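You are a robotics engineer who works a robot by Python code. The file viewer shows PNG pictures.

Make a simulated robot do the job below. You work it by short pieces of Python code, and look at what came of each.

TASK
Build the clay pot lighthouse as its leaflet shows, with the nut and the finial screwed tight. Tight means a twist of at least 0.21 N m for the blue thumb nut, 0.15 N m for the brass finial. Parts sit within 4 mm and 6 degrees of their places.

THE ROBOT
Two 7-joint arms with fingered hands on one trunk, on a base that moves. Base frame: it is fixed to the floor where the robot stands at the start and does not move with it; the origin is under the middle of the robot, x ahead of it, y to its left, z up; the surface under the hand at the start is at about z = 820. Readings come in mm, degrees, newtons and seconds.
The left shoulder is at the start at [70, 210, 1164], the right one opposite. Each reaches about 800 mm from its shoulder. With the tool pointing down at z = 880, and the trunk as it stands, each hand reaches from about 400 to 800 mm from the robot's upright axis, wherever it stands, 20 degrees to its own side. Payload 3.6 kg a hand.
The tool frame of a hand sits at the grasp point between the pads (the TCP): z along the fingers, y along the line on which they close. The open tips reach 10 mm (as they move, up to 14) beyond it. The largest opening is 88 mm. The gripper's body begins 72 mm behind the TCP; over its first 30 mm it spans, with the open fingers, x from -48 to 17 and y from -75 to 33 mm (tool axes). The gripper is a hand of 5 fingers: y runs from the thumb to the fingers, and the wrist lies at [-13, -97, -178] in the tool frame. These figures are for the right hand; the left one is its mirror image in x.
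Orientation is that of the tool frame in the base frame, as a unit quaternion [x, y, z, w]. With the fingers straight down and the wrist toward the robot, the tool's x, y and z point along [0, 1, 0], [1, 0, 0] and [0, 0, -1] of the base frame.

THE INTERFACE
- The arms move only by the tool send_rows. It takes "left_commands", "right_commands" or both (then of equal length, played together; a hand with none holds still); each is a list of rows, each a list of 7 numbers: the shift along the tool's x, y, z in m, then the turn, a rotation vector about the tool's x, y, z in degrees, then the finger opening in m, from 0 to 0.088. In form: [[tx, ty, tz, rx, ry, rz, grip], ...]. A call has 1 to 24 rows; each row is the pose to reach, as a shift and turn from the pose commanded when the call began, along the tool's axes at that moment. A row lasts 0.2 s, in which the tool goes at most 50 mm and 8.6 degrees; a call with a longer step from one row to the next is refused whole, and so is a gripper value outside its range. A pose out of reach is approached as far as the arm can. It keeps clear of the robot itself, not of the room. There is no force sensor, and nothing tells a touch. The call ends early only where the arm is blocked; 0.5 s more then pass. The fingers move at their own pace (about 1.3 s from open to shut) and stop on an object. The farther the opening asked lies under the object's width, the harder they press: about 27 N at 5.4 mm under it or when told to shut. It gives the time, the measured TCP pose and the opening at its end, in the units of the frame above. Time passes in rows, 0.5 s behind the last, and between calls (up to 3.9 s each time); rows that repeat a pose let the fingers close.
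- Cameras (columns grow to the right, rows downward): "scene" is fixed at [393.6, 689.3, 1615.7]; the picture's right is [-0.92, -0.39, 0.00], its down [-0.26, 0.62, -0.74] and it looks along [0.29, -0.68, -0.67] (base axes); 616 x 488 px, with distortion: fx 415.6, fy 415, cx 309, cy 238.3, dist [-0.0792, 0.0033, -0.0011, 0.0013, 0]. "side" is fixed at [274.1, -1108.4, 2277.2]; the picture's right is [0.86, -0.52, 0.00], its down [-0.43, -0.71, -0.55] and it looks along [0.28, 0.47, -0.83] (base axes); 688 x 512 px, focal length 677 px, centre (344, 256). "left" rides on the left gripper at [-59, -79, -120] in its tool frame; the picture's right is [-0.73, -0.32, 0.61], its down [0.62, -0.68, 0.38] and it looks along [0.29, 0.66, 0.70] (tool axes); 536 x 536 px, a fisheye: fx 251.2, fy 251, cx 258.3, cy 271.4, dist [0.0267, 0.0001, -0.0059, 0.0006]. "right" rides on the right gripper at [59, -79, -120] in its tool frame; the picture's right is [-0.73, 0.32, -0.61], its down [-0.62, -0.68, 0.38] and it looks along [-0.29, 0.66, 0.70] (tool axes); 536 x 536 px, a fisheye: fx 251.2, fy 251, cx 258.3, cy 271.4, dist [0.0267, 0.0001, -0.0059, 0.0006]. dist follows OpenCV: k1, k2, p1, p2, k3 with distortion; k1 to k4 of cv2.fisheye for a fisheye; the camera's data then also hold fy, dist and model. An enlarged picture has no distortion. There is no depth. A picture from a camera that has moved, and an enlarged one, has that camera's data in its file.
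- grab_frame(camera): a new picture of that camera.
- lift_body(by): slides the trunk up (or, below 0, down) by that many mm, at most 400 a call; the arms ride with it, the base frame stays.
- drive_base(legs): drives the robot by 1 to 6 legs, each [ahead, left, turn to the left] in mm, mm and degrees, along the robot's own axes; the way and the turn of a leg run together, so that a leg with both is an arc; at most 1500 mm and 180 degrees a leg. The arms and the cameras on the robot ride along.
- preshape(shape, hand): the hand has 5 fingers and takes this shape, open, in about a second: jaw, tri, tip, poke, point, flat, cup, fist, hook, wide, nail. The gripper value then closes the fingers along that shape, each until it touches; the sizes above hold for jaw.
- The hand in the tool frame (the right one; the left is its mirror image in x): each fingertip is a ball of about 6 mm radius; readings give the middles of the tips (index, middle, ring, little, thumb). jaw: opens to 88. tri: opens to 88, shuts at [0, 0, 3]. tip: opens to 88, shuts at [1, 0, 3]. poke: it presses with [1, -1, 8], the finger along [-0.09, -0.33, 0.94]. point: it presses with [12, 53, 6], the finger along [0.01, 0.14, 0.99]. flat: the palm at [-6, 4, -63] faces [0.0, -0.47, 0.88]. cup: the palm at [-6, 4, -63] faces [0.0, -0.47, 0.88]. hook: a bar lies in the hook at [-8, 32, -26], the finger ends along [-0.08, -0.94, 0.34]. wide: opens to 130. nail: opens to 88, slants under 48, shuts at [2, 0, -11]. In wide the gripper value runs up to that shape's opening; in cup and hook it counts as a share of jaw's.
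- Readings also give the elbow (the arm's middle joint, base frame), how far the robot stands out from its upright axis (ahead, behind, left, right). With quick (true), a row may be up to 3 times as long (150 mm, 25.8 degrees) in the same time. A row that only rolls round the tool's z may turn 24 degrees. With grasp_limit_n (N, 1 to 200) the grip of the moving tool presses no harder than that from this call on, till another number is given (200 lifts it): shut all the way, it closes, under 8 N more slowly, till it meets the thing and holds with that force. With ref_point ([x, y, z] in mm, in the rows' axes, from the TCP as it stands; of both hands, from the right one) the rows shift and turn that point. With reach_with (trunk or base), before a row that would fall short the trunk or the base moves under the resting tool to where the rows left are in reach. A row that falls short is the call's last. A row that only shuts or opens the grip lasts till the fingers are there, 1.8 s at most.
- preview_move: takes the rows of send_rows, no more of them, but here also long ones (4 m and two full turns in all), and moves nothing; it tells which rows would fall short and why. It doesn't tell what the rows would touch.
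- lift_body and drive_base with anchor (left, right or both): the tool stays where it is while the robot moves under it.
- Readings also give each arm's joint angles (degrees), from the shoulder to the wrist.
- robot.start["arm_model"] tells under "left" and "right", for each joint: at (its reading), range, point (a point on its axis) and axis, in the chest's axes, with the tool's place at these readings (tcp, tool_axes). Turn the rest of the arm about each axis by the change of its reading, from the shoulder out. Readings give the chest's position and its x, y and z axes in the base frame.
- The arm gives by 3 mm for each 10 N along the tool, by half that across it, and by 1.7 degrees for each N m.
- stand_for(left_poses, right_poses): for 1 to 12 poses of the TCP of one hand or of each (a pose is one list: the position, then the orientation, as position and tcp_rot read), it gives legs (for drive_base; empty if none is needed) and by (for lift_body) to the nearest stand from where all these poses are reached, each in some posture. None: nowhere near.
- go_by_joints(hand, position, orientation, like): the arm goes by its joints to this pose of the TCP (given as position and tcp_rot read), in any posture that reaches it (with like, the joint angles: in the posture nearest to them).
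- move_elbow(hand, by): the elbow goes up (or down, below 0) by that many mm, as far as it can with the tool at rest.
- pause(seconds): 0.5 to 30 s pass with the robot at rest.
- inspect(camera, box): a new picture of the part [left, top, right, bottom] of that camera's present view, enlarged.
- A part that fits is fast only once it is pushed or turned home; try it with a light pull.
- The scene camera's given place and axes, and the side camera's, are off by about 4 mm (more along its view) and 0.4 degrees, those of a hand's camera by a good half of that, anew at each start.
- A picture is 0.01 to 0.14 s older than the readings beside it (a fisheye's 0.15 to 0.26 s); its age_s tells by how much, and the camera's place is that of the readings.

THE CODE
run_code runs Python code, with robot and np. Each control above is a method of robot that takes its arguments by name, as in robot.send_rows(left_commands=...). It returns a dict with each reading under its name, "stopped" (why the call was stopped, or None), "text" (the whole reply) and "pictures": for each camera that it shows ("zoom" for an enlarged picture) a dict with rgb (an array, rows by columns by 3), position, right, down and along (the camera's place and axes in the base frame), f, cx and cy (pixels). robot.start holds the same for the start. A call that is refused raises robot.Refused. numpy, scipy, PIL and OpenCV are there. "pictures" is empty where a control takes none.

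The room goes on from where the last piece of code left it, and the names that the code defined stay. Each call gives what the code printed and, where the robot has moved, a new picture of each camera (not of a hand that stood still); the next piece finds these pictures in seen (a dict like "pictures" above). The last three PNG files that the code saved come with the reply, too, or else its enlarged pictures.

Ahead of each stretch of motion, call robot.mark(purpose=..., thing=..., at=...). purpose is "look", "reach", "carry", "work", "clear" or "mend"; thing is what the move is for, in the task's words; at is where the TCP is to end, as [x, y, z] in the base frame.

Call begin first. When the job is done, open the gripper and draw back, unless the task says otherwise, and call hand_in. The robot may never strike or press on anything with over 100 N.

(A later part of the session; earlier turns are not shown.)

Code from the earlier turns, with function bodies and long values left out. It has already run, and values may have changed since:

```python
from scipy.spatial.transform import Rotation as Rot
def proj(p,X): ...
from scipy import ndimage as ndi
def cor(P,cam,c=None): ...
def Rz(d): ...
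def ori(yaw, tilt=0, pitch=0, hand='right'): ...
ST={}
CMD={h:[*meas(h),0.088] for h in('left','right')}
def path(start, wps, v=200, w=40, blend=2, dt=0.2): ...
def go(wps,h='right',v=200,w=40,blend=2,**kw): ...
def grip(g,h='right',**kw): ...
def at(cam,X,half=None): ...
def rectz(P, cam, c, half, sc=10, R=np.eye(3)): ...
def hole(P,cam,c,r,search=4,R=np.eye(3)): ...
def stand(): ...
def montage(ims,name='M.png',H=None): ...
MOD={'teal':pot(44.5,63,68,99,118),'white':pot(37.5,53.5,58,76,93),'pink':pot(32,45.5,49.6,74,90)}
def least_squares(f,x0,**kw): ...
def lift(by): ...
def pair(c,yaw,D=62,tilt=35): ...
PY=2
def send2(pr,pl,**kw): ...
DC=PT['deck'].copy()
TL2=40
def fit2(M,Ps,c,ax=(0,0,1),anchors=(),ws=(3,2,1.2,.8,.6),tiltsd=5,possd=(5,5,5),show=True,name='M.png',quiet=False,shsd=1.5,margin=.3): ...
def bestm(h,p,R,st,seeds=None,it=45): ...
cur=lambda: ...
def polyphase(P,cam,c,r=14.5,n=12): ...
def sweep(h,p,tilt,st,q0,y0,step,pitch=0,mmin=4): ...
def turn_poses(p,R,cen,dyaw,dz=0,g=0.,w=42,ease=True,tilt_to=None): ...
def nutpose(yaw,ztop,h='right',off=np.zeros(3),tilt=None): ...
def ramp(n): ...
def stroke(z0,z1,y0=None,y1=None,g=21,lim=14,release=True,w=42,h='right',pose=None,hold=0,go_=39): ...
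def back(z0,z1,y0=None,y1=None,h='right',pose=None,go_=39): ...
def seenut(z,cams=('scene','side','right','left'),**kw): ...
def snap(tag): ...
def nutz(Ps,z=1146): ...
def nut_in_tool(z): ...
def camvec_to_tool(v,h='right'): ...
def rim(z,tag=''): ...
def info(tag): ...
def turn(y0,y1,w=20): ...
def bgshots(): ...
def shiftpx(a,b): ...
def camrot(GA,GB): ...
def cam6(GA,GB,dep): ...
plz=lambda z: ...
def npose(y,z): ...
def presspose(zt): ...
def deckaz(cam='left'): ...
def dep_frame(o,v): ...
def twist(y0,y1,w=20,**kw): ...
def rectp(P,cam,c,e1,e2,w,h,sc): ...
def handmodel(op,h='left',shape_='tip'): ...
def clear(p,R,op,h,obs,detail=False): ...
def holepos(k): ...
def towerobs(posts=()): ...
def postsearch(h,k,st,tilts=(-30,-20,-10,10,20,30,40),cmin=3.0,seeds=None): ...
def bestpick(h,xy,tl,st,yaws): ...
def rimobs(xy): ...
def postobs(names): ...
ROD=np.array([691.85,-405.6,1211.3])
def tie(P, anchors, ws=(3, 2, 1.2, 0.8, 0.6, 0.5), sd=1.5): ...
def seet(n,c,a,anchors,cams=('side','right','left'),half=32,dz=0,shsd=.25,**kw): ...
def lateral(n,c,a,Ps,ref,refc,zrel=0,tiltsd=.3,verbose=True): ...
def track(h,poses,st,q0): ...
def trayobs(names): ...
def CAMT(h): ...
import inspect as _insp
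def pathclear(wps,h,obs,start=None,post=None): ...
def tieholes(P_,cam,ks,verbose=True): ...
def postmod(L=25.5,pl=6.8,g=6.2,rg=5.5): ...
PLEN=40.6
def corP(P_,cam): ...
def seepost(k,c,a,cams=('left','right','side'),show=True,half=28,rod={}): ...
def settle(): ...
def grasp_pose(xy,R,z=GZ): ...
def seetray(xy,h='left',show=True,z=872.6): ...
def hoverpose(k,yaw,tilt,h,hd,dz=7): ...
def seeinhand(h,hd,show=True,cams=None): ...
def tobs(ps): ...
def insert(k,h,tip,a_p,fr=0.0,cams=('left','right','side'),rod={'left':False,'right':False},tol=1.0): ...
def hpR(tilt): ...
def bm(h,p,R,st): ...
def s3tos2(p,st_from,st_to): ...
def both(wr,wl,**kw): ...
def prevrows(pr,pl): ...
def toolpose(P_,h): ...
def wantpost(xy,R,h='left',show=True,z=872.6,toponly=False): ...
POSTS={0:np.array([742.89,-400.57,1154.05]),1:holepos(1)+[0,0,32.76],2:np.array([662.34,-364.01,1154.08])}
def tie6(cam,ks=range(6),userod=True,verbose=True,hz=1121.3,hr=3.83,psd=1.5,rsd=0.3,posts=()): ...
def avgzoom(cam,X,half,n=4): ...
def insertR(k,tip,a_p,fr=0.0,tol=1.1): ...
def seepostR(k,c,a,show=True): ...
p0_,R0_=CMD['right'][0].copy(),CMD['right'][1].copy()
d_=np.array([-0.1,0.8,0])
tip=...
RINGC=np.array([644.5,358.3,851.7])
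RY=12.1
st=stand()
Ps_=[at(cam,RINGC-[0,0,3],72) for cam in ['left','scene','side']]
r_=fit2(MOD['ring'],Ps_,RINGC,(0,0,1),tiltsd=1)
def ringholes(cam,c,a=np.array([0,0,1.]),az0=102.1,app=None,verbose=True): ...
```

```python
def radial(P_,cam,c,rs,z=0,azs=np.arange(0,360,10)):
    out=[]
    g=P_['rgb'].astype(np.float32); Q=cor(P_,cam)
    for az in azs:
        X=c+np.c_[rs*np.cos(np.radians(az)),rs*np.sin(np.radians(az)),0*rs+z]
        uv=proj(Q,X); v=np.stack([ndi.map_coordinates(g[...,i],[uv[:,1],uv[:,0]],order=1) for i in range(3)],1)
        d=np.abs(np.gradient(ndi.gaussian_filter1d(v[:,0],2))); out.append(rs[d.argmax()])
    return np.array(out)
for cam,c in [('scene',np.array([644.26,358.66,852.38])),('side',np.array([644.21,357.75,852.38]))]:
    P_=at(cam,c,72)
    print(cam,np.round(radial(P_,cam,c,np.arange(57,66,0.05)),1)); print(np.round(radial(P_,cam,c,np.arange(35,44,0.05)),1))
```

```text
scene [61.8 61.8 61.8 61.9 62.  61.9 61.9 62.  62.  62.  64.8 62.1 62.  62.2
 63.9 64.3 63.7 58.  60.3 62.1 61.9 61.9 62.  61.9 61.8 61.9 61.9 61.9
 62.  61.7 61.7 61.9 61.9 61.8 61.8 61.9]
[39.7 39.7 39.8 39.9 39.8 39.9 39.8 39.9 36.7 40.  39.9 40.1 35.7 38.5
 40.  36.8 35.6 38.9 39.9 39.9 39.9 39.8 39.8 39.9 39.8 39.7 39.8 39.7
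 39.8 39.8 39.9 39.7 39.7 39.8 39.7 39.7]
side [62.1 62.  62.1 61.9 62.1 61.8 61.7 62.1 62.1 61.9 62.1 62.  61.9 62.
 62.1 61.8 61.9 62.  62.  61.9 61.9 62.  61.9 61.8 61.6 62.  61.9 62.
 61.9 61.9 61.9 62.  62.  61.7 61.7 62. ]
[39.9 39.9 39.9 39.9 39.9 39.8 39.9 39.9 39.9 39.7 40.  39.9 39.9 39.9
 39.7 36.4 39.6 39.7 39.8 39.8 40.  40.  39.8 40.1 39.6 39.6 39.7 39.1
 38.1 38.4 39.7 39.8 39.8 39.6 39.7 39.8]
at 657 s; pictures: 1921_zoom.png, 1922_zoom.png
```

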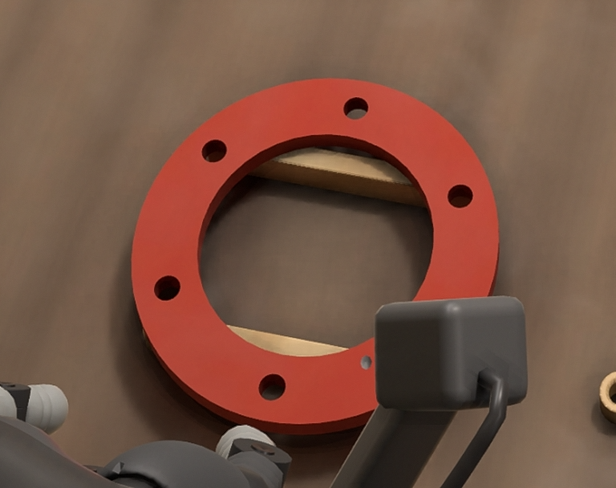

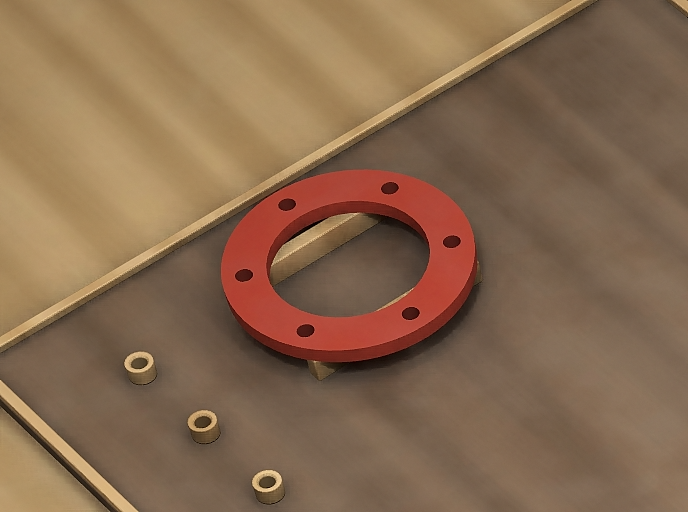

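```python
MOD['ring']={'prof':np.array([[39.85,-7.],[39.85,0],[61.9,0],[61.9,-7],[39.85,-7.01]]),'edges':[0,1,2,3],'sides':[2]}
print(ST['left_fingertips'],ST['right_fingertips'])
RC=np.array([644.3,358.3,852.0])
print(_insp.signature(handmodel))
hm=handmodel(38,'left') if len(_insp.signature(handmodel).parameters)==2 else handmodel(38)
print(type(hm), [np.shape(x) for x in hm] if isinstance(hm,tuple) else np.shape(hm))
P_=at('scene',RC+[-20,70,-15],110)
im=rectz(P_,'scene',np.array([RC[0],RC[1],838.]),130,sc=3,R=Rz(12.1))
P2=at('left',RC+[-20,70,-15],110)
im2=rectz(P2,'left',np.array([RC[0],RC[1],838.]),130,sc=3,R=Rz(12.1))
P3=at('side',RC+[-20,70,-15],110)
im3=rectz(P3,'side',np.array([RC[0],RC[1],838.]),130,sc=3,R=Rz(12.1))
montage([im,im2,im3],'M.png')
```

```text
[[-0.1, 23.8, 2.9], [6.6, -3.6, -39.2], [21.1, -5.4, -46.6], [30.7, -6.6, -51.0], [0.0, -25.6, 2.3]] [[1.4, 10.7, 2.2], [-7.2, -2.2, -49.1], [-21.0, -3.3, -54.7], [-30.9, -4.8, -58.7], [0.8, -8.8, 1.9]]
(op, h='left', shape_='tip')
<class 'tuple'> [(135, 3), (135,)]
at 657 s; pictures: M.png
```

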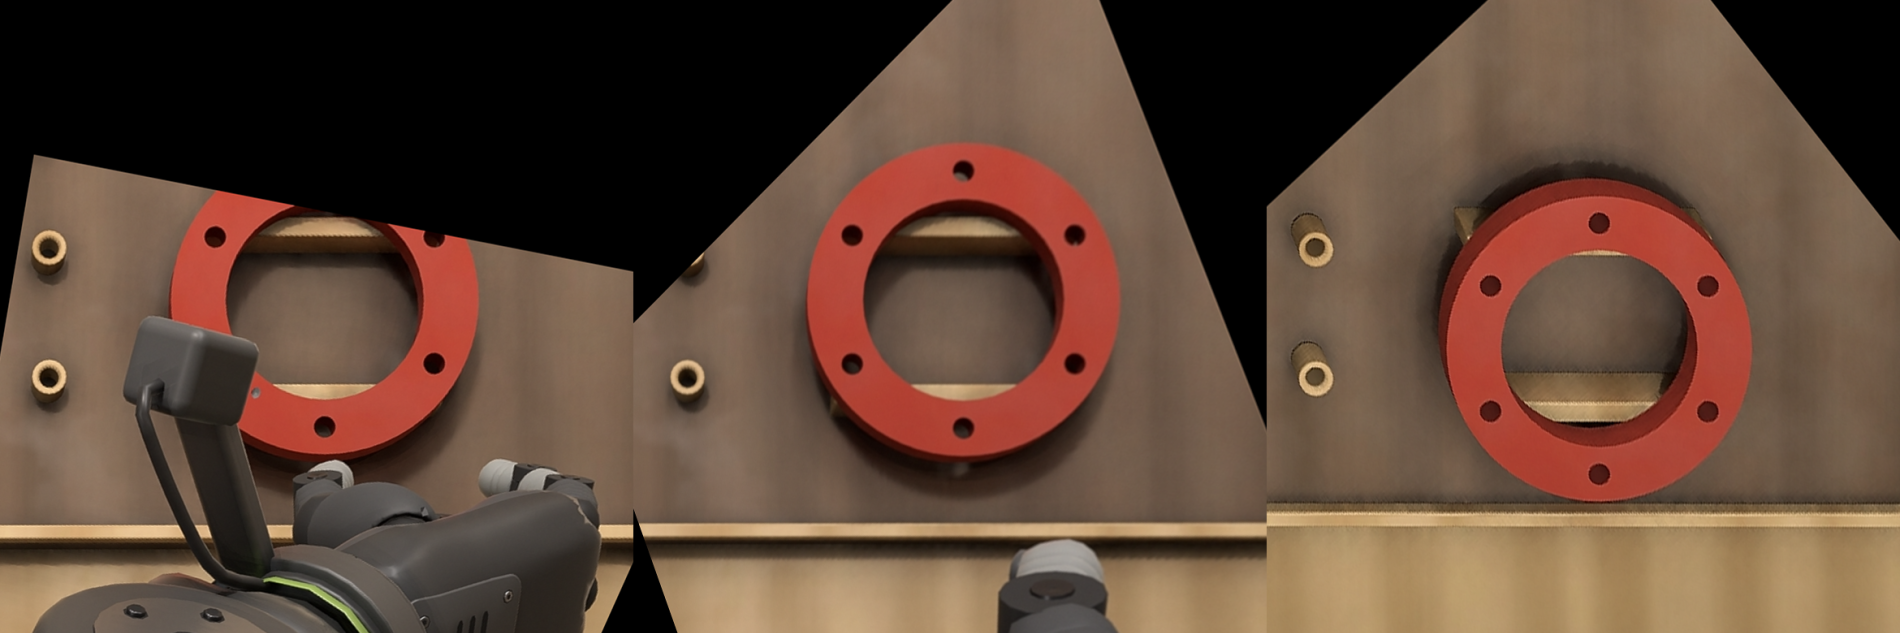

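```python
POSTS[3]=holepos(3)+[-0.25,0,32.7]
p0_,R0_=CMD['right'][0].copy(),CMD['right'][1].copy()
def RP2(z,D,c=RC,yaw=RY): return pair(np.array([c[0],c[1],z]),yaw,D,40)
hv=RP2(925,70)
out_=np.array([np.cos(np.radians(-142)),np.sin(np.radians(-142)),0])
wr=[(p0_+out_*9+[0,0,22],R0_,20,70),(p0_+[-25,0,52],R0_,23,170),((620,-350,1200),ori(-36,31),26,220),((635,-240,1170),ori(-17,33),30,240),((645,20,1070),ori(4,37),38,240),(hv['right'][0]+[0,-30,40],hv['right'][1],38,240),(hv['right'][0],hv['right'][1],38,160)]
wl=[(CMD['left'][0],CMD['left'][1],38),(hv['left'][0]+[-5,15,40],hv['left'][1],38,45),(hv['left'][0],hv['left'][1],38,45)]
st0=[p0_,R0_,0.020]
prr=path(st0,wr); pll=path(CMD['left'],wl[1:]); print(len(prr),len(pll))
print(np.array([clear(p,R,g*1000,'right',towerobs(range(6)),True) for p,R,g in prr]).min(0))
print(track('right',prr,stand(),np.array(ST['right_joint angles'],float)))
s_=(st[0],st[1],st[2],1285)
pl2=pll+[(RP2(z,D)['left'][0]+[0,0,45],hv['left'][1],0.038) for z,D in [(860,70),(841,69),(841,57),(900,57),(1000,57)]]
print(track('left',pl2[:-2],stand(),np.array(ST['left_joint angles'],float)), ST['left_joint angles'])
```

```text
23 20
[12.8 40.8 15.  86.5 71.7 37.5  2.9 15.9 61.6]
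(array([ 49.,   4., -82.,  65.,  23., -29.,  90.]), np.float64(0.0), 15, np.float64(10.0), np.float64(29.0))
(array([ 25.,  54., -53.,  74., 118., -20., -12.]), np.float64(0.0), 30, np.float64(5.0), np.float64(18.0)) [63.7, 84.2, -87.9, 92.4, 134.5, -26.1, -9.9]
at 657 s; pictures: none, as the robot has not moved
```

```python
robot.mark(purpose='clear',thing='white post 6',at=[float(x) for x in p0_+[-25,0,52]])
grip(20,'right')
pr,pl=both(wr,wl[1:])
pl=[pl[0]]*0+pl
t_=prevrows(pr,pl); print(t_[:40]); assert t_.startswith('every')
robot.mark(purpose='reach',thing='red ring (both hands)',at=[float(x) for x in RP2(841,62)['right'][0]])
send2(pr,pl,grasp_limit_n=200); settle()
def handring(h,c,a=np.array([0,0,1.]),az0=102.1):
    r_=ringholes(h,c,a,az0)
    P_=at(h,c,20); pt,Rt_=toolpose(P_,h)
    if r_ is None: return
    rel=Rz(-(az0-90))@(pt-r_[0]); yaw_=np.degrees(np.arctan2(Rt_[1,1],Rt_[0,1]))
    print(h,'tcp rel ring (along, across, z)',rel.round(2),'hand yaw - ring',round(yaw_-(r_[1]-90),2),'tcp-cmd',(pt-CMD[h][0]).round(1))
    return rel
for h in ['right','left']: handring(h,RC)
```

```text
right t 658.6 pos [ 637.8 -410.2 1142.8] err [1.4 1.5 1.5] rot err [ 0.1  -0.28 -0.04] open 20.3 q [67.9, 107.7, -82.7, 118.0, 45.5, -41.1, 104.5] chest z 1334.0 stopped None
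every row is in reach
left fingertips at
right t 664.5 pos [659.5 291.5 927. ] err [0.5 1.6 2. ] rot err [ 0.01 -0.2   0.09] open 37.3 q [51.3, 4.6, -85.7, 66.6, 20.9, -29.3, 95.5] chest z 1333.5 stopped None
left t 664.5 pos [629.7 427.8 925.1] err [0.1 1.1 0.1] rot err [-0.14 -0.26 -0.18] open 37.2 q [43.0, 64.6, -78.8, 81.3, 143.9, -13.1, -25.0] chest z 1333.5 stopped None
right [0, 1, 2, 4, 5] r [4.35 4.35 4.35 4.34 4.35] centre [644.65 358.15 852.  ] az 102.05 scale 0.9992
right tcp rel ring (along, across, z) [  0.12 -68.28  75.96] hand yaw - ring 0.09 tcp-cmd [0.1 1.6 3. ]
left [1, 2, 3, 4, 5] r [4.33 4.33 4.33 4.31 4.31] centre [645.25 359.22 852.  ] az 101.97 scale 0.9979
left tcp rel ring (along, across, z) [-1.28 69.64 74.51] hand yaw - ring -0.17 tcp-cmd [-0.2  0.3  1.5]
at 665 s; pictures: scene, right, left, side, 1944_zoom.png, 1945_zoom.png, 1946_zoom.png
```

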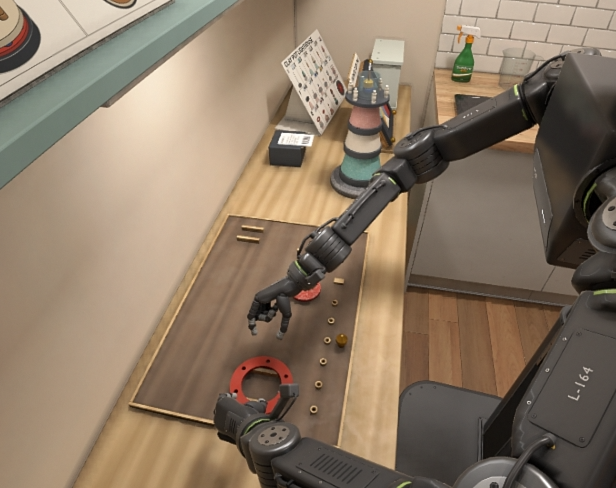

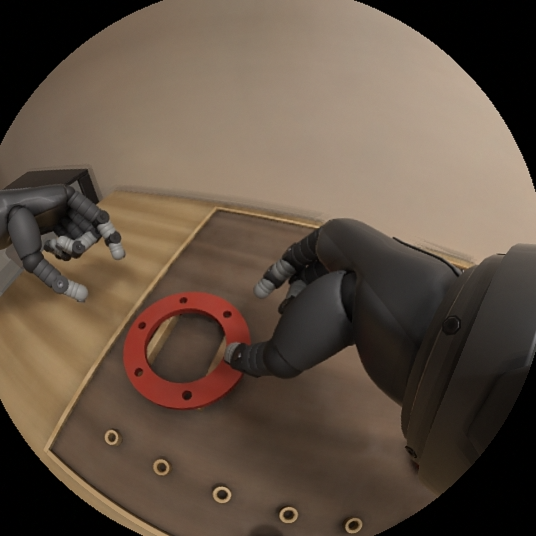

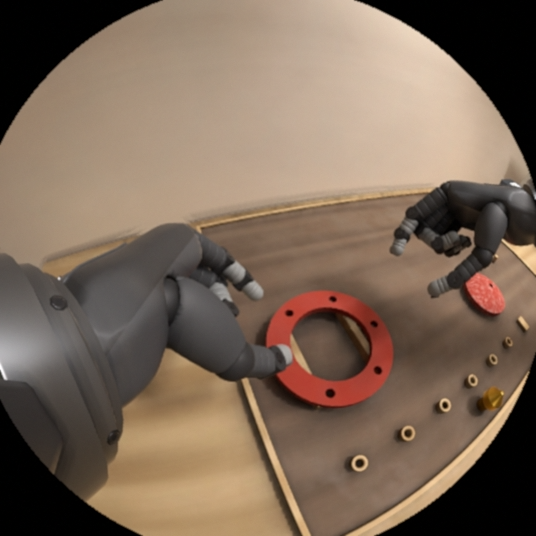

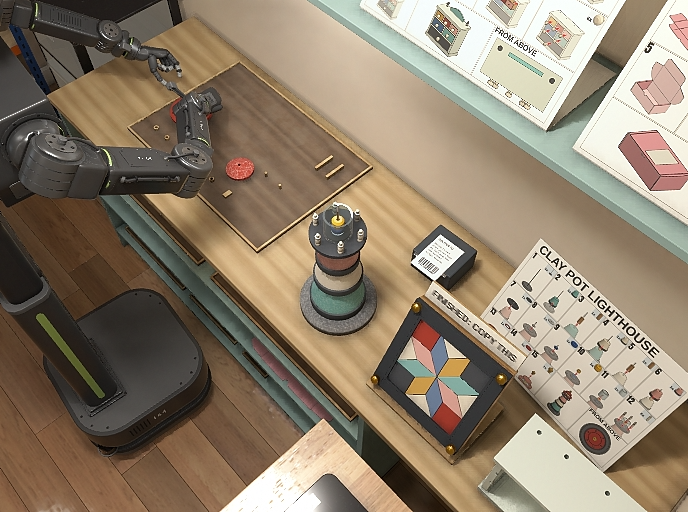

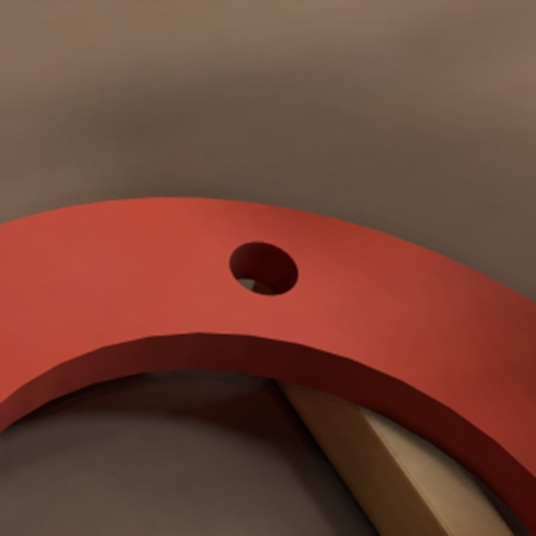

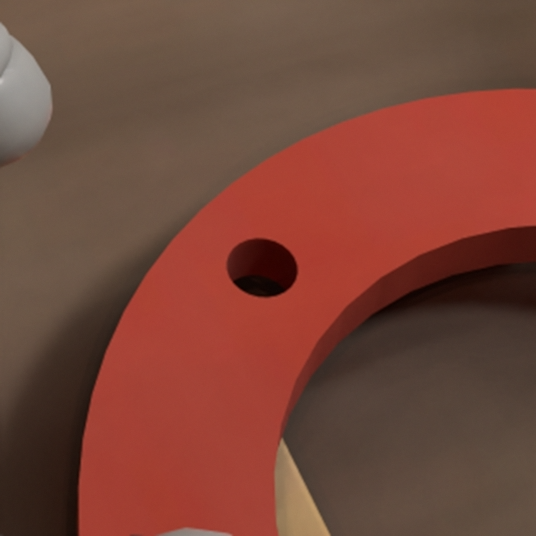

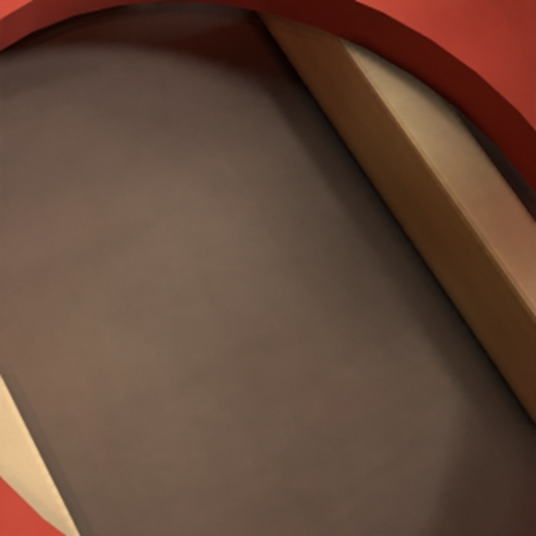

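```python
def path2n(wps,blend=2,dt=0.2):
    from scipy.spatial.transform import Slerp
    T=np.concatenate([[0],np.cumsum([w[0] for w in wps])]); n=int(np.ceil(T[-1]/dt-1e-6)); sub_=10
    ts=np.linspace(0,T[-1],n*sub_+1); out={}
    for h in ['right','left']:
        Pp_=np.array([CMD[h][0]]+[w[1][h][0] for w in wps]); Rr_=Rot.from_matrix([CMD[h][1]]+[w[1][h][1] for w in wps]); Gp=np.array([CMD[h][2]]+[w[2]/1000 for w in wps])
        Q=Slerp(T,Rr_)(np.clip(ts,0,T[-1])).as_quat()
        for i in range(1,len(Q)):
            if Q[i]@Q[i-1]<0: Q[i]*=-1
        X=np.c_[np.stack([np.interp(ts,T,Pp_[:,i]) for i in range(3)],1),Q,np.interp(ts,T,Gp)]
        k=blend*sub_
        if blend:
            Xp=np.vstack([np.repeat(X[:1],k-1,0),X,np.repeat(X[-1:],k,0)])
            X=np.stack([np.convolve(Xp[:,i],np.ones(k)/k,'valid') for i in range(8)],1)
        X=X[sub_::sub_]
        out[h]=[(x[:3],Rot.from_quat(x[3:7]).as_matrix(),float(x[7])) for x in X]
    return out['right'],out['left']
def go2n(wps,blend=2,check=True,**kw):
    pr,pl=path2n(wps,blend)
    if check:
        t_=prevrows(pr,pl)
        if not t_.startswith('every'): print(t_); raise RuntimeError('reach')
    send2(pr,pl,**kw)
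def shifted(dr,dl,yaw=None):
    M_=Rz(RY if yaw is None else yaw)
    return {'right':(CMD['right'][0]+M_@np.array(dr,float),CMD['right'][1].copy()),'left':(CMD['left'][0]+M_@np.array(dl,float),CMD['left'][1].copy())}
z0=CMD['right'][0][2]
lift(-48); dz=CMD['right'][0][2]-z0; print(dz)
tg=shifted([0.8,-0.4,-11.0-76.0-dz],[2.2,-0.9,-11.0-74.7-dz])
mid={h:(tg[h][0]+[0,0,16],tg[h][1]) for h in tg}
go2n([(0.4,mid,38),(0.5,tg,38)]); settle()
for h in ['right','left']: handring(h,RC)
ims=[at(cam,RC,95)['rgb'] for cam in ['right','left','scene']]; montage(ims,'M.png',H=620)
```

```text
right t 666.3 pos [658.8 290.8 879.2] err [-0.2  0.9  2.2] rot err [ 0.03 -0.17  0.02] open 37.3 q [51.5, 4.7, -86.1, 66.6, 20.9, -29.1, 96.0] chest z 1286.4 stopped None
-48.0
right t 668.0 pos [659.8 291.7 840.5] err [-0.   2.1  2.5] rot err [ 0.02 -0.02  0.08] open 37.3 q [48.3, 1.2, -86.0, 56.8, 19.2, -22.4, 94.6] chest z 1286.8 stopped None
left t 668.0 pos [631.7 427.4 837.6] err [-0.3  1.1 -1.7] rot err [-0.14 -0.26 -0.18] open 37.2 q [33.4, 58.0, -67.4, 72.6, 141.1, -16.9, -29.2] chest z 1286.8 stopped None
right [0, 1, 2, 3, 4, 5] r [4.37 4.37 4.37 4.37 4.37 4.37] centre [645.51 359.36 852.  ] az 102.11 scale 1.0038
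right tcp rel ring (along, across, z) [  0.72 -69.59  -9.34] hand yaw - ring 0.1 tcp-cmd [1.  1.8 4.7]
left [0, 1, 2, 3, 4, 5] r [4.27 4.28 4.27 4.27 4.25 4.26] centre [643.55 359.29 852.  ] az 102.18 scale 0.9835
left tcp rel ring (along, across, z) [  1.95  67.09 -12.49] hand yaw - ring -0.21 tcp-cmd [-0.6 -1.   0.2]
at 669 s; pictures: scene, right, left, side, M.png
```

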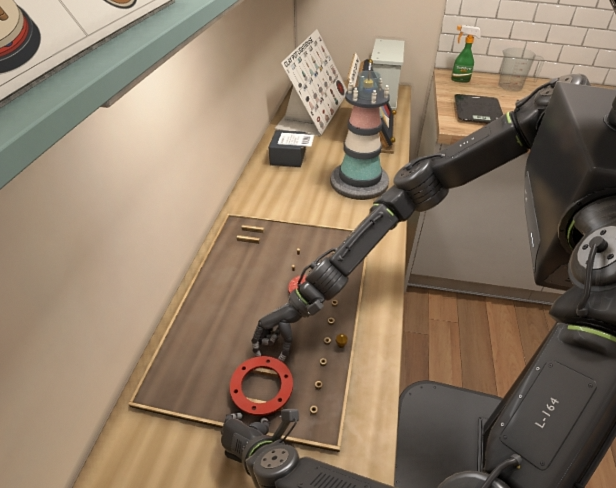

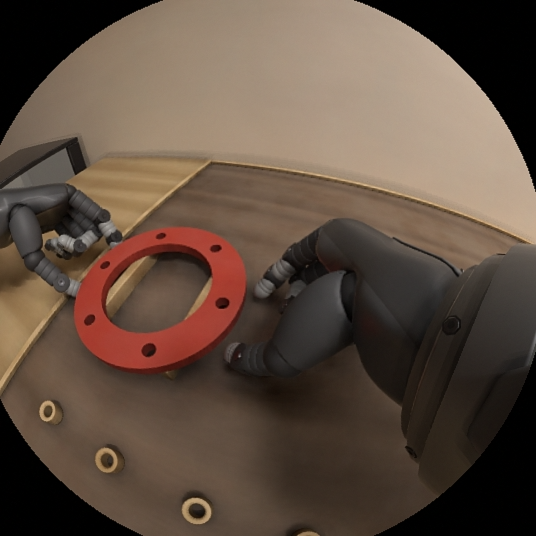

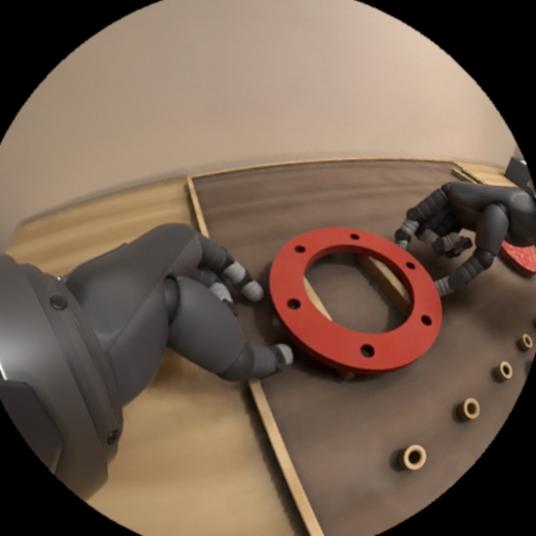

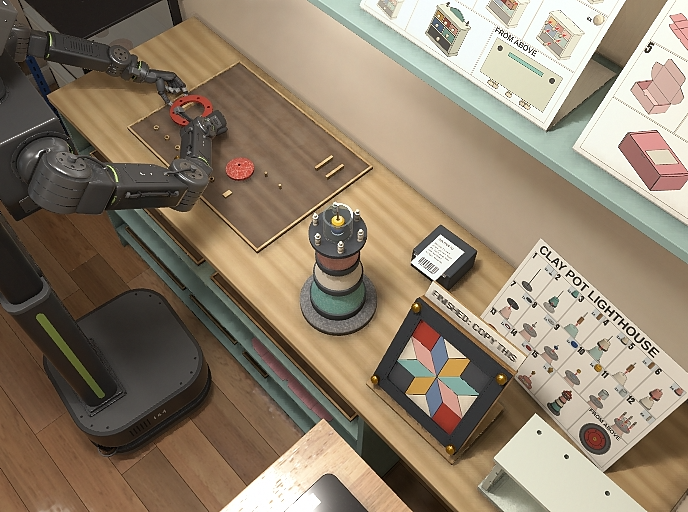

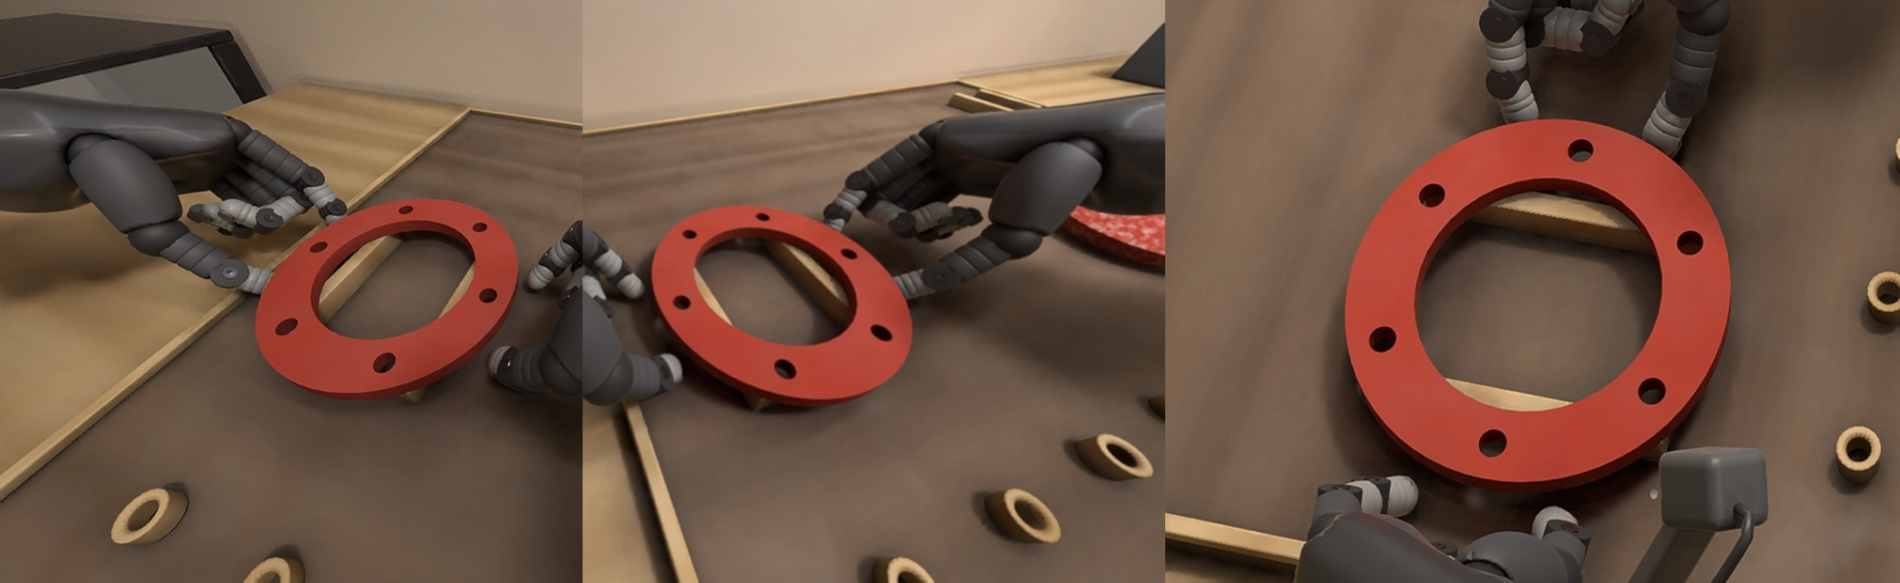

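```python
def ringpnp(cam,c,Rr0,app=None,verbose=True,search=4,psd=5,rsd=3):
    """Rr0: ring frame (x toward hole 0). returns centre, R in the picture's frame"""
    loc=np.array([[50.9*np.cos(np.radians(60*k)),50.9*np.sin(np.radians(60*k)),0] for k in range(6)])
    Ps_={}
    for it in range(2):
        obs_=[]
        for k in range(6):
            X=c+Rr0@loc[k]
            try:
                if k not in Ps_:
                    P_=at(cam,X,15); Ps_[k]=app(P_) if app else dict(cor(P_,cam),cam='none')
                uv,c_,r_,e_=hole(Ps_[k],'none',X,4.3,search,Rr0)
                if abs(r_-4.3)<0.3 and e_<0.08: obs_.append((k,c_))
            except Exception as e: pass
        if len(obs_)<3: print(cam,'few holes',[k for k,_ in obs_]); return None
        o=np.array(Ps_[obs_[0][0]]['position'])
        def res(x):
            Rm=Rot.from_rotvec(np.radians(x[3:])).as_matrix()@Rr0; out=[]
            for k,c_ in obs_:
                d=(c_-o)/np.linalg.norm(c_-o); v=c+x[:3]+Rm@loc[k]-o; out+=list((v-d*(v@d))/0.05)
            return np.array(out+list(x[:3]/psd)+list(x[3:]/rsd))
        s=least_squares(res,np.zeros(6)); x=s.x
        c=c+x[:3]; Rr0=Rot.from_rotvec(np.radians(x[3:])).as_matrix()@Rr0
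    if verbose: print(cam,[k for k,_ in obs_],'c',c.round(2),'tilt',np.degrees(Rr0[:2,2]).round(2),'az %.2f'%np.degrees(np.arctan2(Rr0[1,0],Rr0[0,0])),'rms %.3f'%(np.sqrt(np.mean(s.fun[:-6]**2))*0.05))
    return c,Rr0
def handsrel(c,Rr0):
    out={}
    for h in ['right','left']:
        r_=ringpnp(h,c,Rr0)
        if r_ is None: continue
        P_=at(h,c,20); pt,Rt_=toolpose(P_,h)
        F_=r_[1]@Rz(-90)
        Tt=np.array(ST[h+'_fingertips'],float)[[0,4]]
        tp_=(pt+Tt@Rt_.T-r_[0])@F_
        print('  tcp',((pt-r_[0])@F_).round(2),'tips',tp_.round(1).tolist(),'r',np.hypot(tp_[:,0],tp_[:,1]).round(1))
        out[h]=(r_[0],r_[1],pt,Rt_)
    return out
o_=handsrel(RC,Rz(102.1))
```

```text
right [0, 1, 2, 3, 4, 5] c [645.3  358.95 852.43] tilt [-0.02 -0.01] az 102.10 rms 0.002
  tcp [  1.   -69.24  -9.76] tips [[26.0, -67.2, -12.0], [-24.1, -68.2, -11.7]] r [72.1 72.3]
left [0, 1, 2, 3, 4, 5] c [645.14 357.97 850.05] tilt [0.1  0.08] az 102.10 rms 0.006
  tcp [  0.69  68.72 -10.47] tips [[24.5, 66.7, -12.5], [-24.9, 67.3, -12.4]] r [71.1 71.8]
at 669 s; pictures: 1987_zoom.png, 1988_zoom.png, 1989_zoom.png
```

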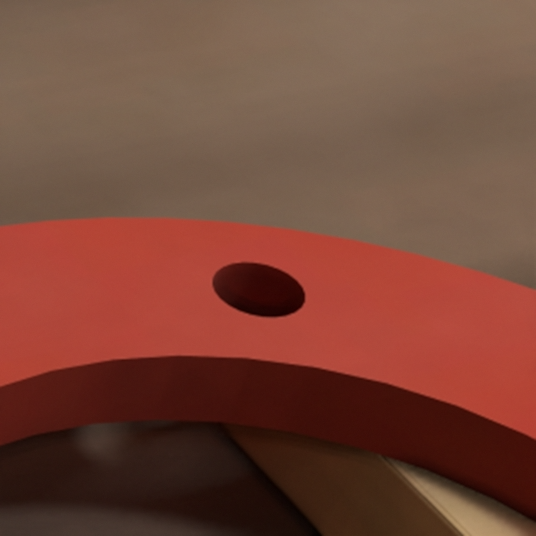

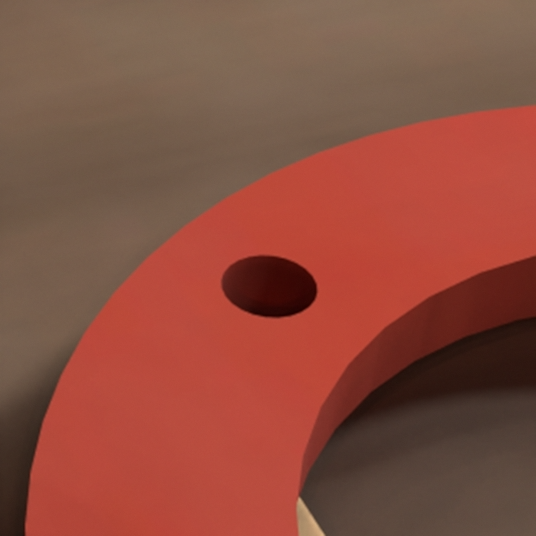

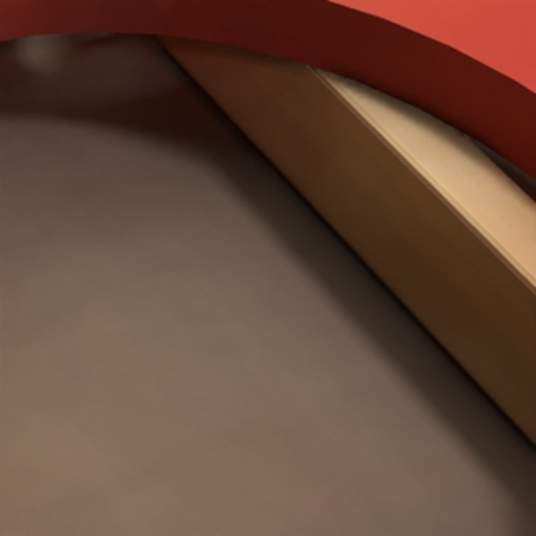

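```python
t1=shifted([-0.3,5.2,-1.5],[0.3,-4.7,-0.8])
t2=shifted([-0.3,11.2,-1.5],[0.3,-10.7,-0.8])
robot.mark(purpose='reach',thing='red ring: fingertips under its edge',at=[float(x) for x in t2['right'][0]])
go2n([(0.5,t1,38),(1.0,t2,38)]); settle()
o_=handsrel(RC+[0.5,0.3,2.0],Rz(102.1))
print(ST['right_opening'],ST['left_opening'])
ims=[at(cam,RC,85)['rgb'] for cam in ['right','left','scene']]; montage(ims,'M.png',H=620)
```

```text
right t 670.7 pos [657.7 301.5 836.9] err [0.5 1.  0.4] rot err [-0.15 -0.17 -0.06] open 37.9 q [48.1, -1.2, -85.8, 53.9, 19.0, -21.8, 94.3] chest z 1286.8 stopped None
left t 670.7 pos [634.8 416.2 839.4] err [0.3 0.3 0.9] rot err [-0.14 -0.26 -0.18] open 35.9 q [34.6, 57.6, -69.3, 73.8, 139.8, -15.1, -27.1] chest z 1286.8 stopped None
right [0, 1, 2, 3, 4, 5] c [644.53 361.   855.34] tilt [ 1.81 -1.13] az 102.23 rms 0.002
  tcp [ -0.11 -60.03 -13.4 ] tips [[25.0, -58.1, -15.1], [-26.4, -58.4, -15.6]] r [63.2 64.1]
left [0, 1, 2, 3, 4, 5] c [647.   359.58 852.68] tilt [ 1.8  -1.05] az 102.15 rms 0.004
  tcp [-1.000e-02  5.693e+01 -1.492e+01] tips [[25.2, 54.7, -16.7], [-25.9, 55.9, -16.9]] r [60.2 61.6]
38.4 37.7
at 671 s; pictures: scene, right, left, side, M.png
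```

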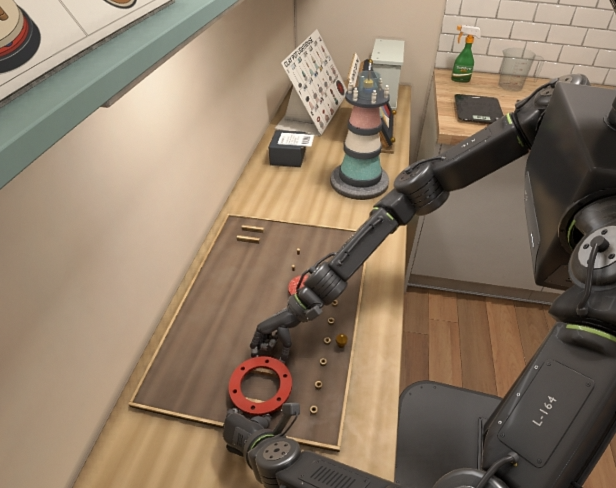

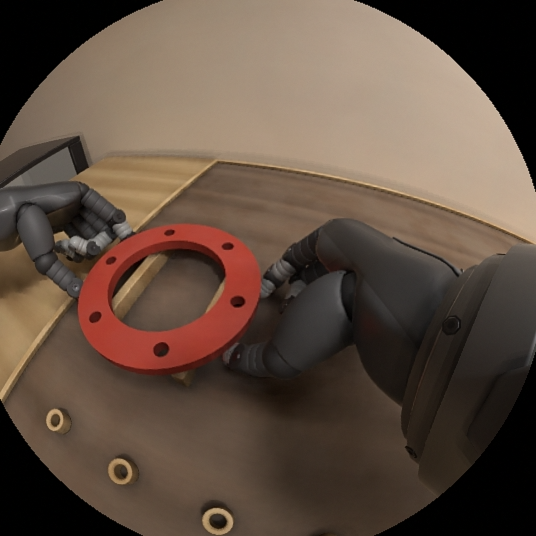

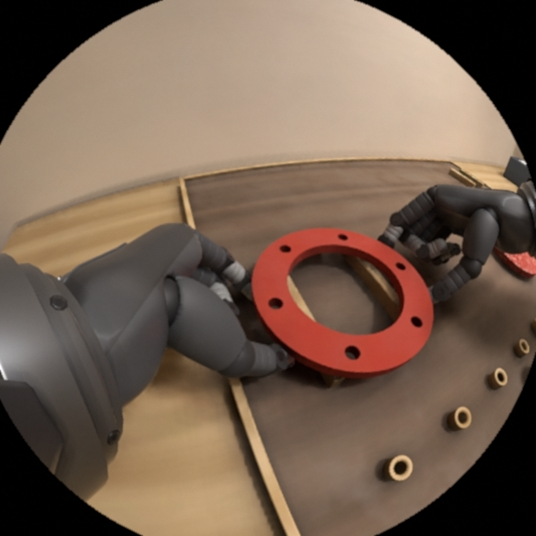

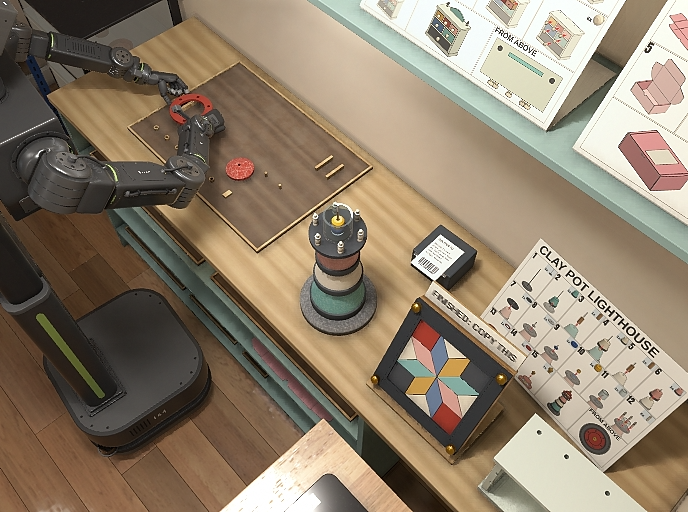

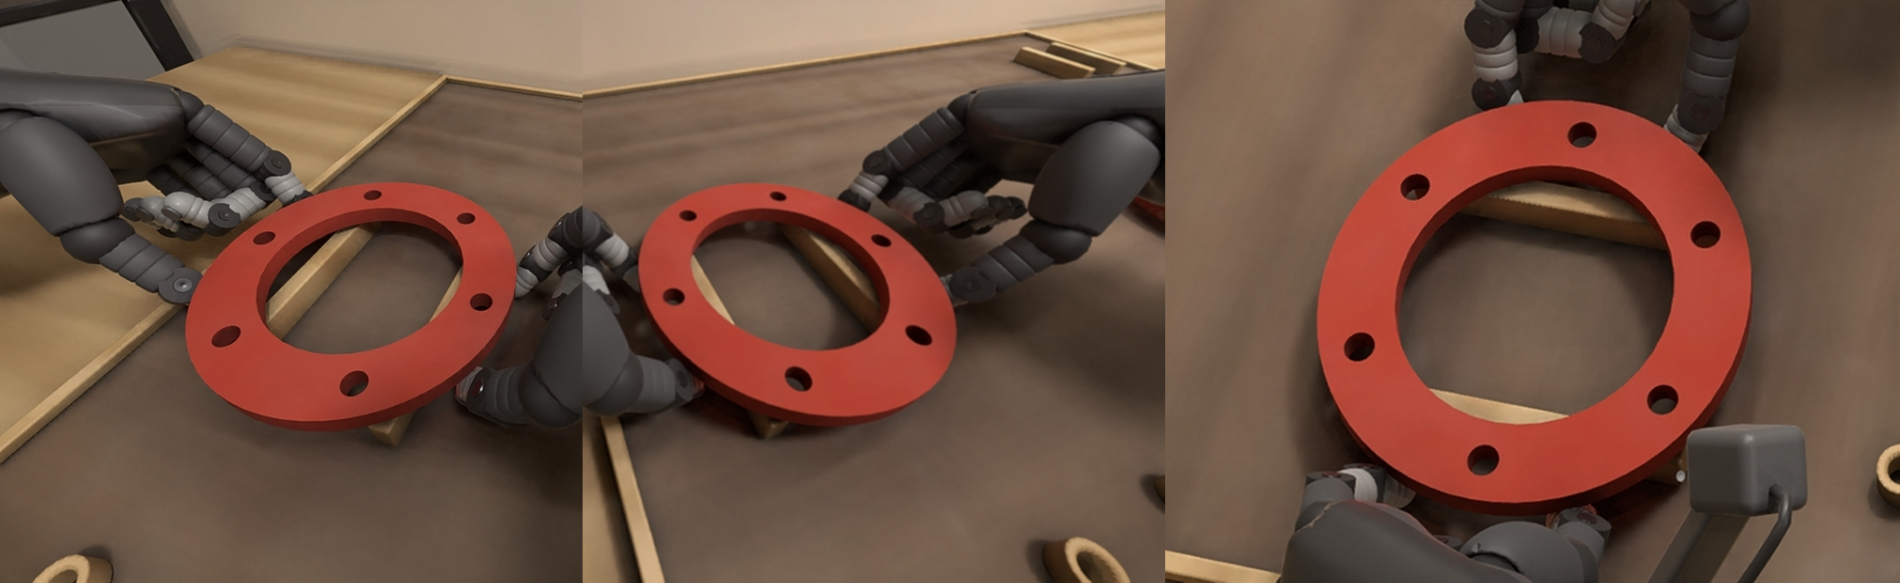

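```python
t1=shifted([0,3.5,2.0],[0,-1.2,2.0]); t2=shifted([0,3.5,22],[0,-1.2,22])
robot.mark(purpose='carry',thing='red ring onto the six posts',at=[float(x) for x in pair(np.array([ROD[0],ROD[1],1138.]),-24.3,57,40)['right'][0]])
go2n([(0.8,t1,38),(0.6,t2,38)]); settle()
o_=handsrel(RC+[1.3,2.0,27],Rot.from_rotvec(np.radians([1.1,1.8,0])).as_matrix()@Rz(102.2))
print(ST['right_opening'],ST['left_opening'])
ims=[at(cam,RC+[0,0,27],85)['rgb'] for cam in ['right','left','scene']]; montage(ims,'M.png',H=620)
```

```text
right t 673.3 pos [657.8 305.2 860.4] err [1.3 1.3 1.9] rot err [-0.06 -0.23 -0.09] open 38.2 q [49.3, 0.4, -84.9, 59.4, 19.7, -26.1, 94.1] chest z 1286.8 stopped None
left t 673.3 pos [633.7 414.8 860.2] err [-1.1  0.  -0.3] rot err [-0.14 -0.26 -0.18] open 37.6 q [38.6, 61.0, -73.8, 78.8, 137.4, -13.0, -21.4] chest z 1286.8 stopped None
right [0, 1, 2, 3, 4, 5] c [644.83 360.32 879.76] tilt [1.44 0.1 ] az 102.01 rms 0.004
  tcp [  0.47 -56.32 -17.07] tips [[25.5, -54.3, -18.7], [-24.8, -54.6, -19.5]] r [60. 60.]
left [0, 1, 2, 3, 4, 5] c [646.55 360.62 877.1 ] tilt [1.44 0.22] az 102.04 rms 0.003
  tcp [  0.07  55.53 -16.36] tips [[25.3, 53.4, -18.2], [-24.5, 54.1, -18.9]] r [59.1 59.4]
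38.2 37.6
at 674 s; pictures: scene, right, left, side, M.png
```

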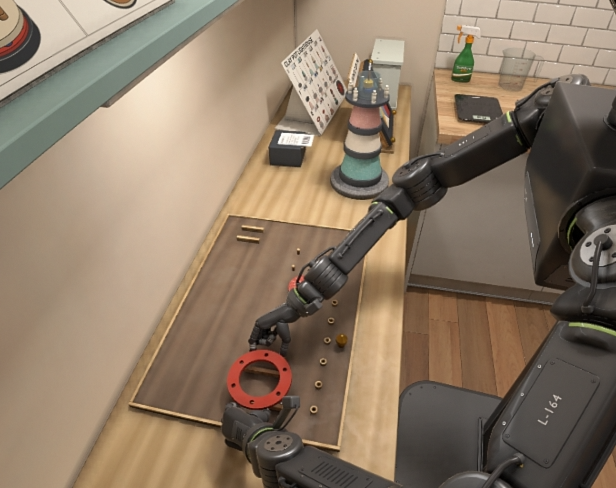

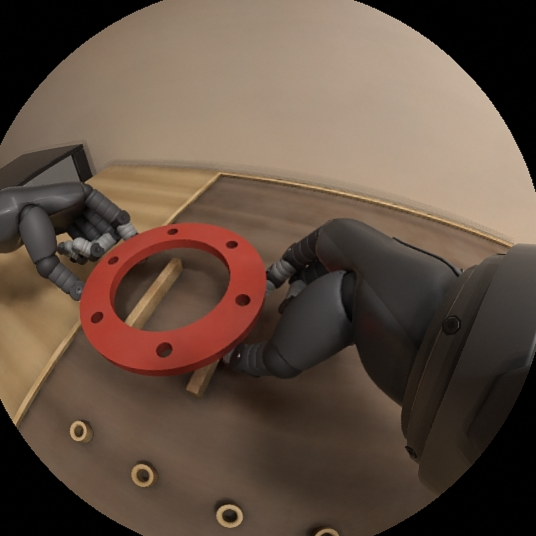

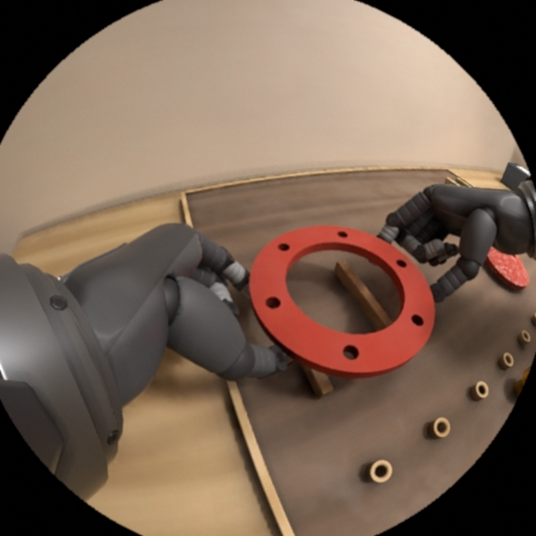

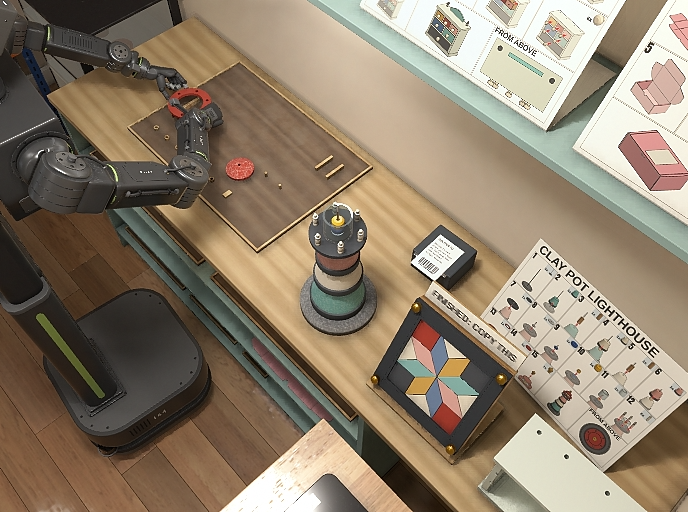

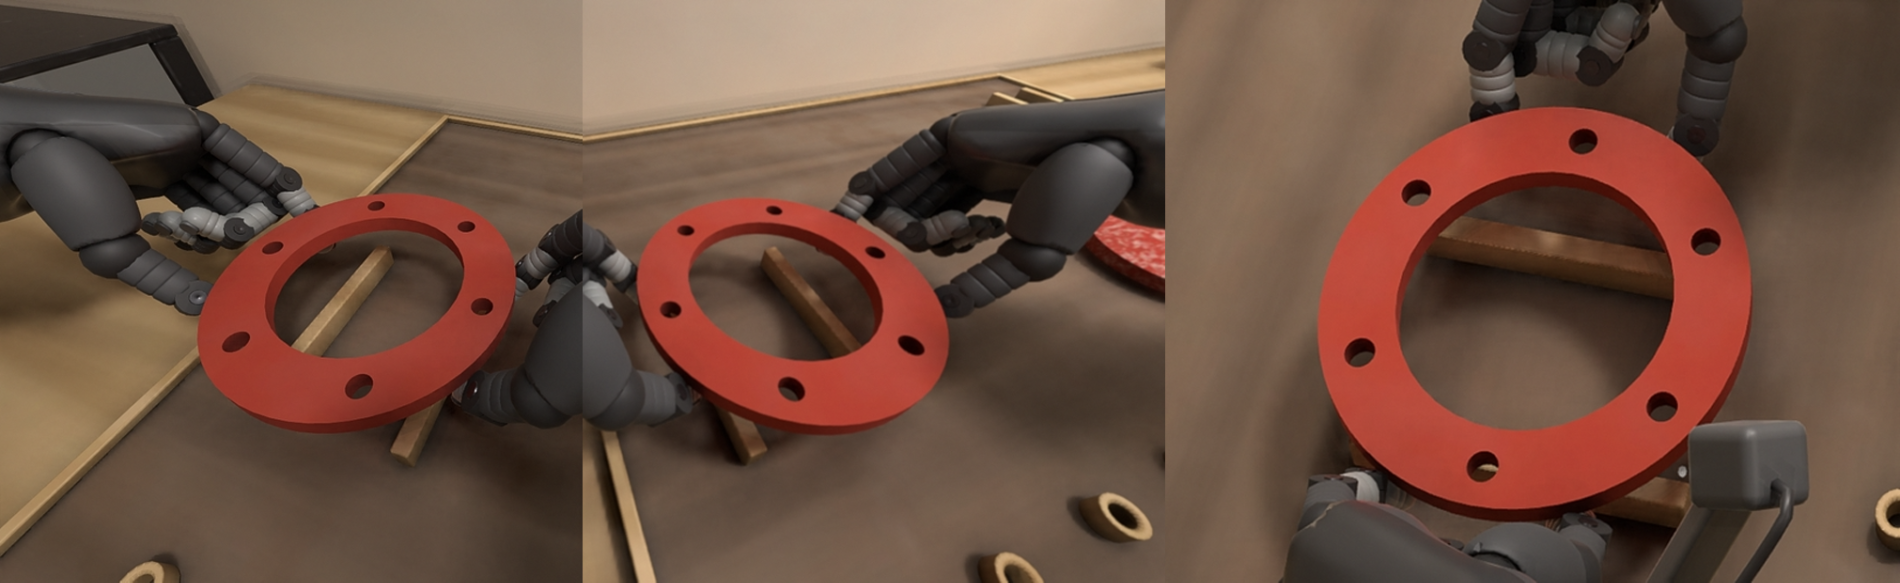

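```python
def rigid(c_from,c_to,dyaw=0,Rt=None):
    M_=Rz(dyaw) if Rt is None else Rz(dyaw)@Rt
    return {h:(np.array(c_to,float)+M_@(CMD[h][0]-np.array(c_from,float)),M_@CMD[h][1]) for h in ['right','left']}
def midc(): return (CMD['right'][0]+CMD['left'][0])/2
def arc(c_to,dyaw,T,n=6,up=0):
    c0_=midc(); out=[]
    for i in range(1,n+1):
        f=i/n; c=c0_+(np.array(c_to)-c0_)*f; c[2]+=up*4*f*(1-f)
        out.append((T/n,rigid(c0_,c,dyaw*f),38))
    return out
st=stand()
cc=np.array(st[:2])+(Rz(st[2])@np.array([570,20,0.]))[:2]; print(cc)
w1=arc([cc[0],cc[1],1160],-6,4.0,8,up=25)
pr,pl=path2n(w1,3); print(len(pr))
for h,ps in [('right',pr),('left',pl)]:
    q=np.array(ST[h+'_joint angles'],float)
    for i in range(3,len(ps),4):
        r_=track(h,ps[max(0,i-3):i+1],st,q); q=r_[0]; print(h,i,q,r_[1:])
print(prevrows(pr,pl)[:50])
```

```text
[711.62373338 146.08163109]
23
right 3 [ 52.   8. -83.  73.  24. -34.  93.] (np.float64(0.0), 24, np.float64(5.0), np.float64(26.0))
right 7 [ 57.  18. -80.  88.  31. -42.  91.] (np.float64(0.0), 34, np.float64(4.0), np.float64(36.0))
right 11 [ 63.  26. -76.  98.  39. -48.  89.] (np.float64(0.0), 33, np.float64(3.0), np.float64(44.0))
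right 15 [ 68.  33. -73. 103.  48. -51.  86.] (np.float64(0.0), 30, np.float64(2.0), np.float64(49.0))
right 19 [ 73.  40. -71. 106.  57. -53.  82.] (np.float64(0.0), 28, np.float64(2.0), np.float64(52.0))
left 3 [ 55.  65. -90.  89. 116.  -9.   8.] (np.float64(0.0), 31, np.float64(11.0), np.float64(9.0))
left 7 [  78.   65. -108.  100.   75.  -10.   60.] (np.float64(0.0), 33, np.float64(18.0), np.float64(4.0))
left 11 [ 79.  64. -97. 106.  69. -23.  68.] (np.float64(0.0), 38, np.float64(3.0), np.float64(14.0))
left 15 [ 82.  59. -91. 108.  69. -33.  73.] (np.float64(0.0), 36, np.float64(2.0), np.float64(26.0))
left 19 [ 86.  52. -87. 107.  71. -40.  76.] (np.float64(0.0), 36, np.float64(2.0), np.float64(35.0))
every row is in reach
left fingertips at the last
at 674 s; pictures: scene, side
```

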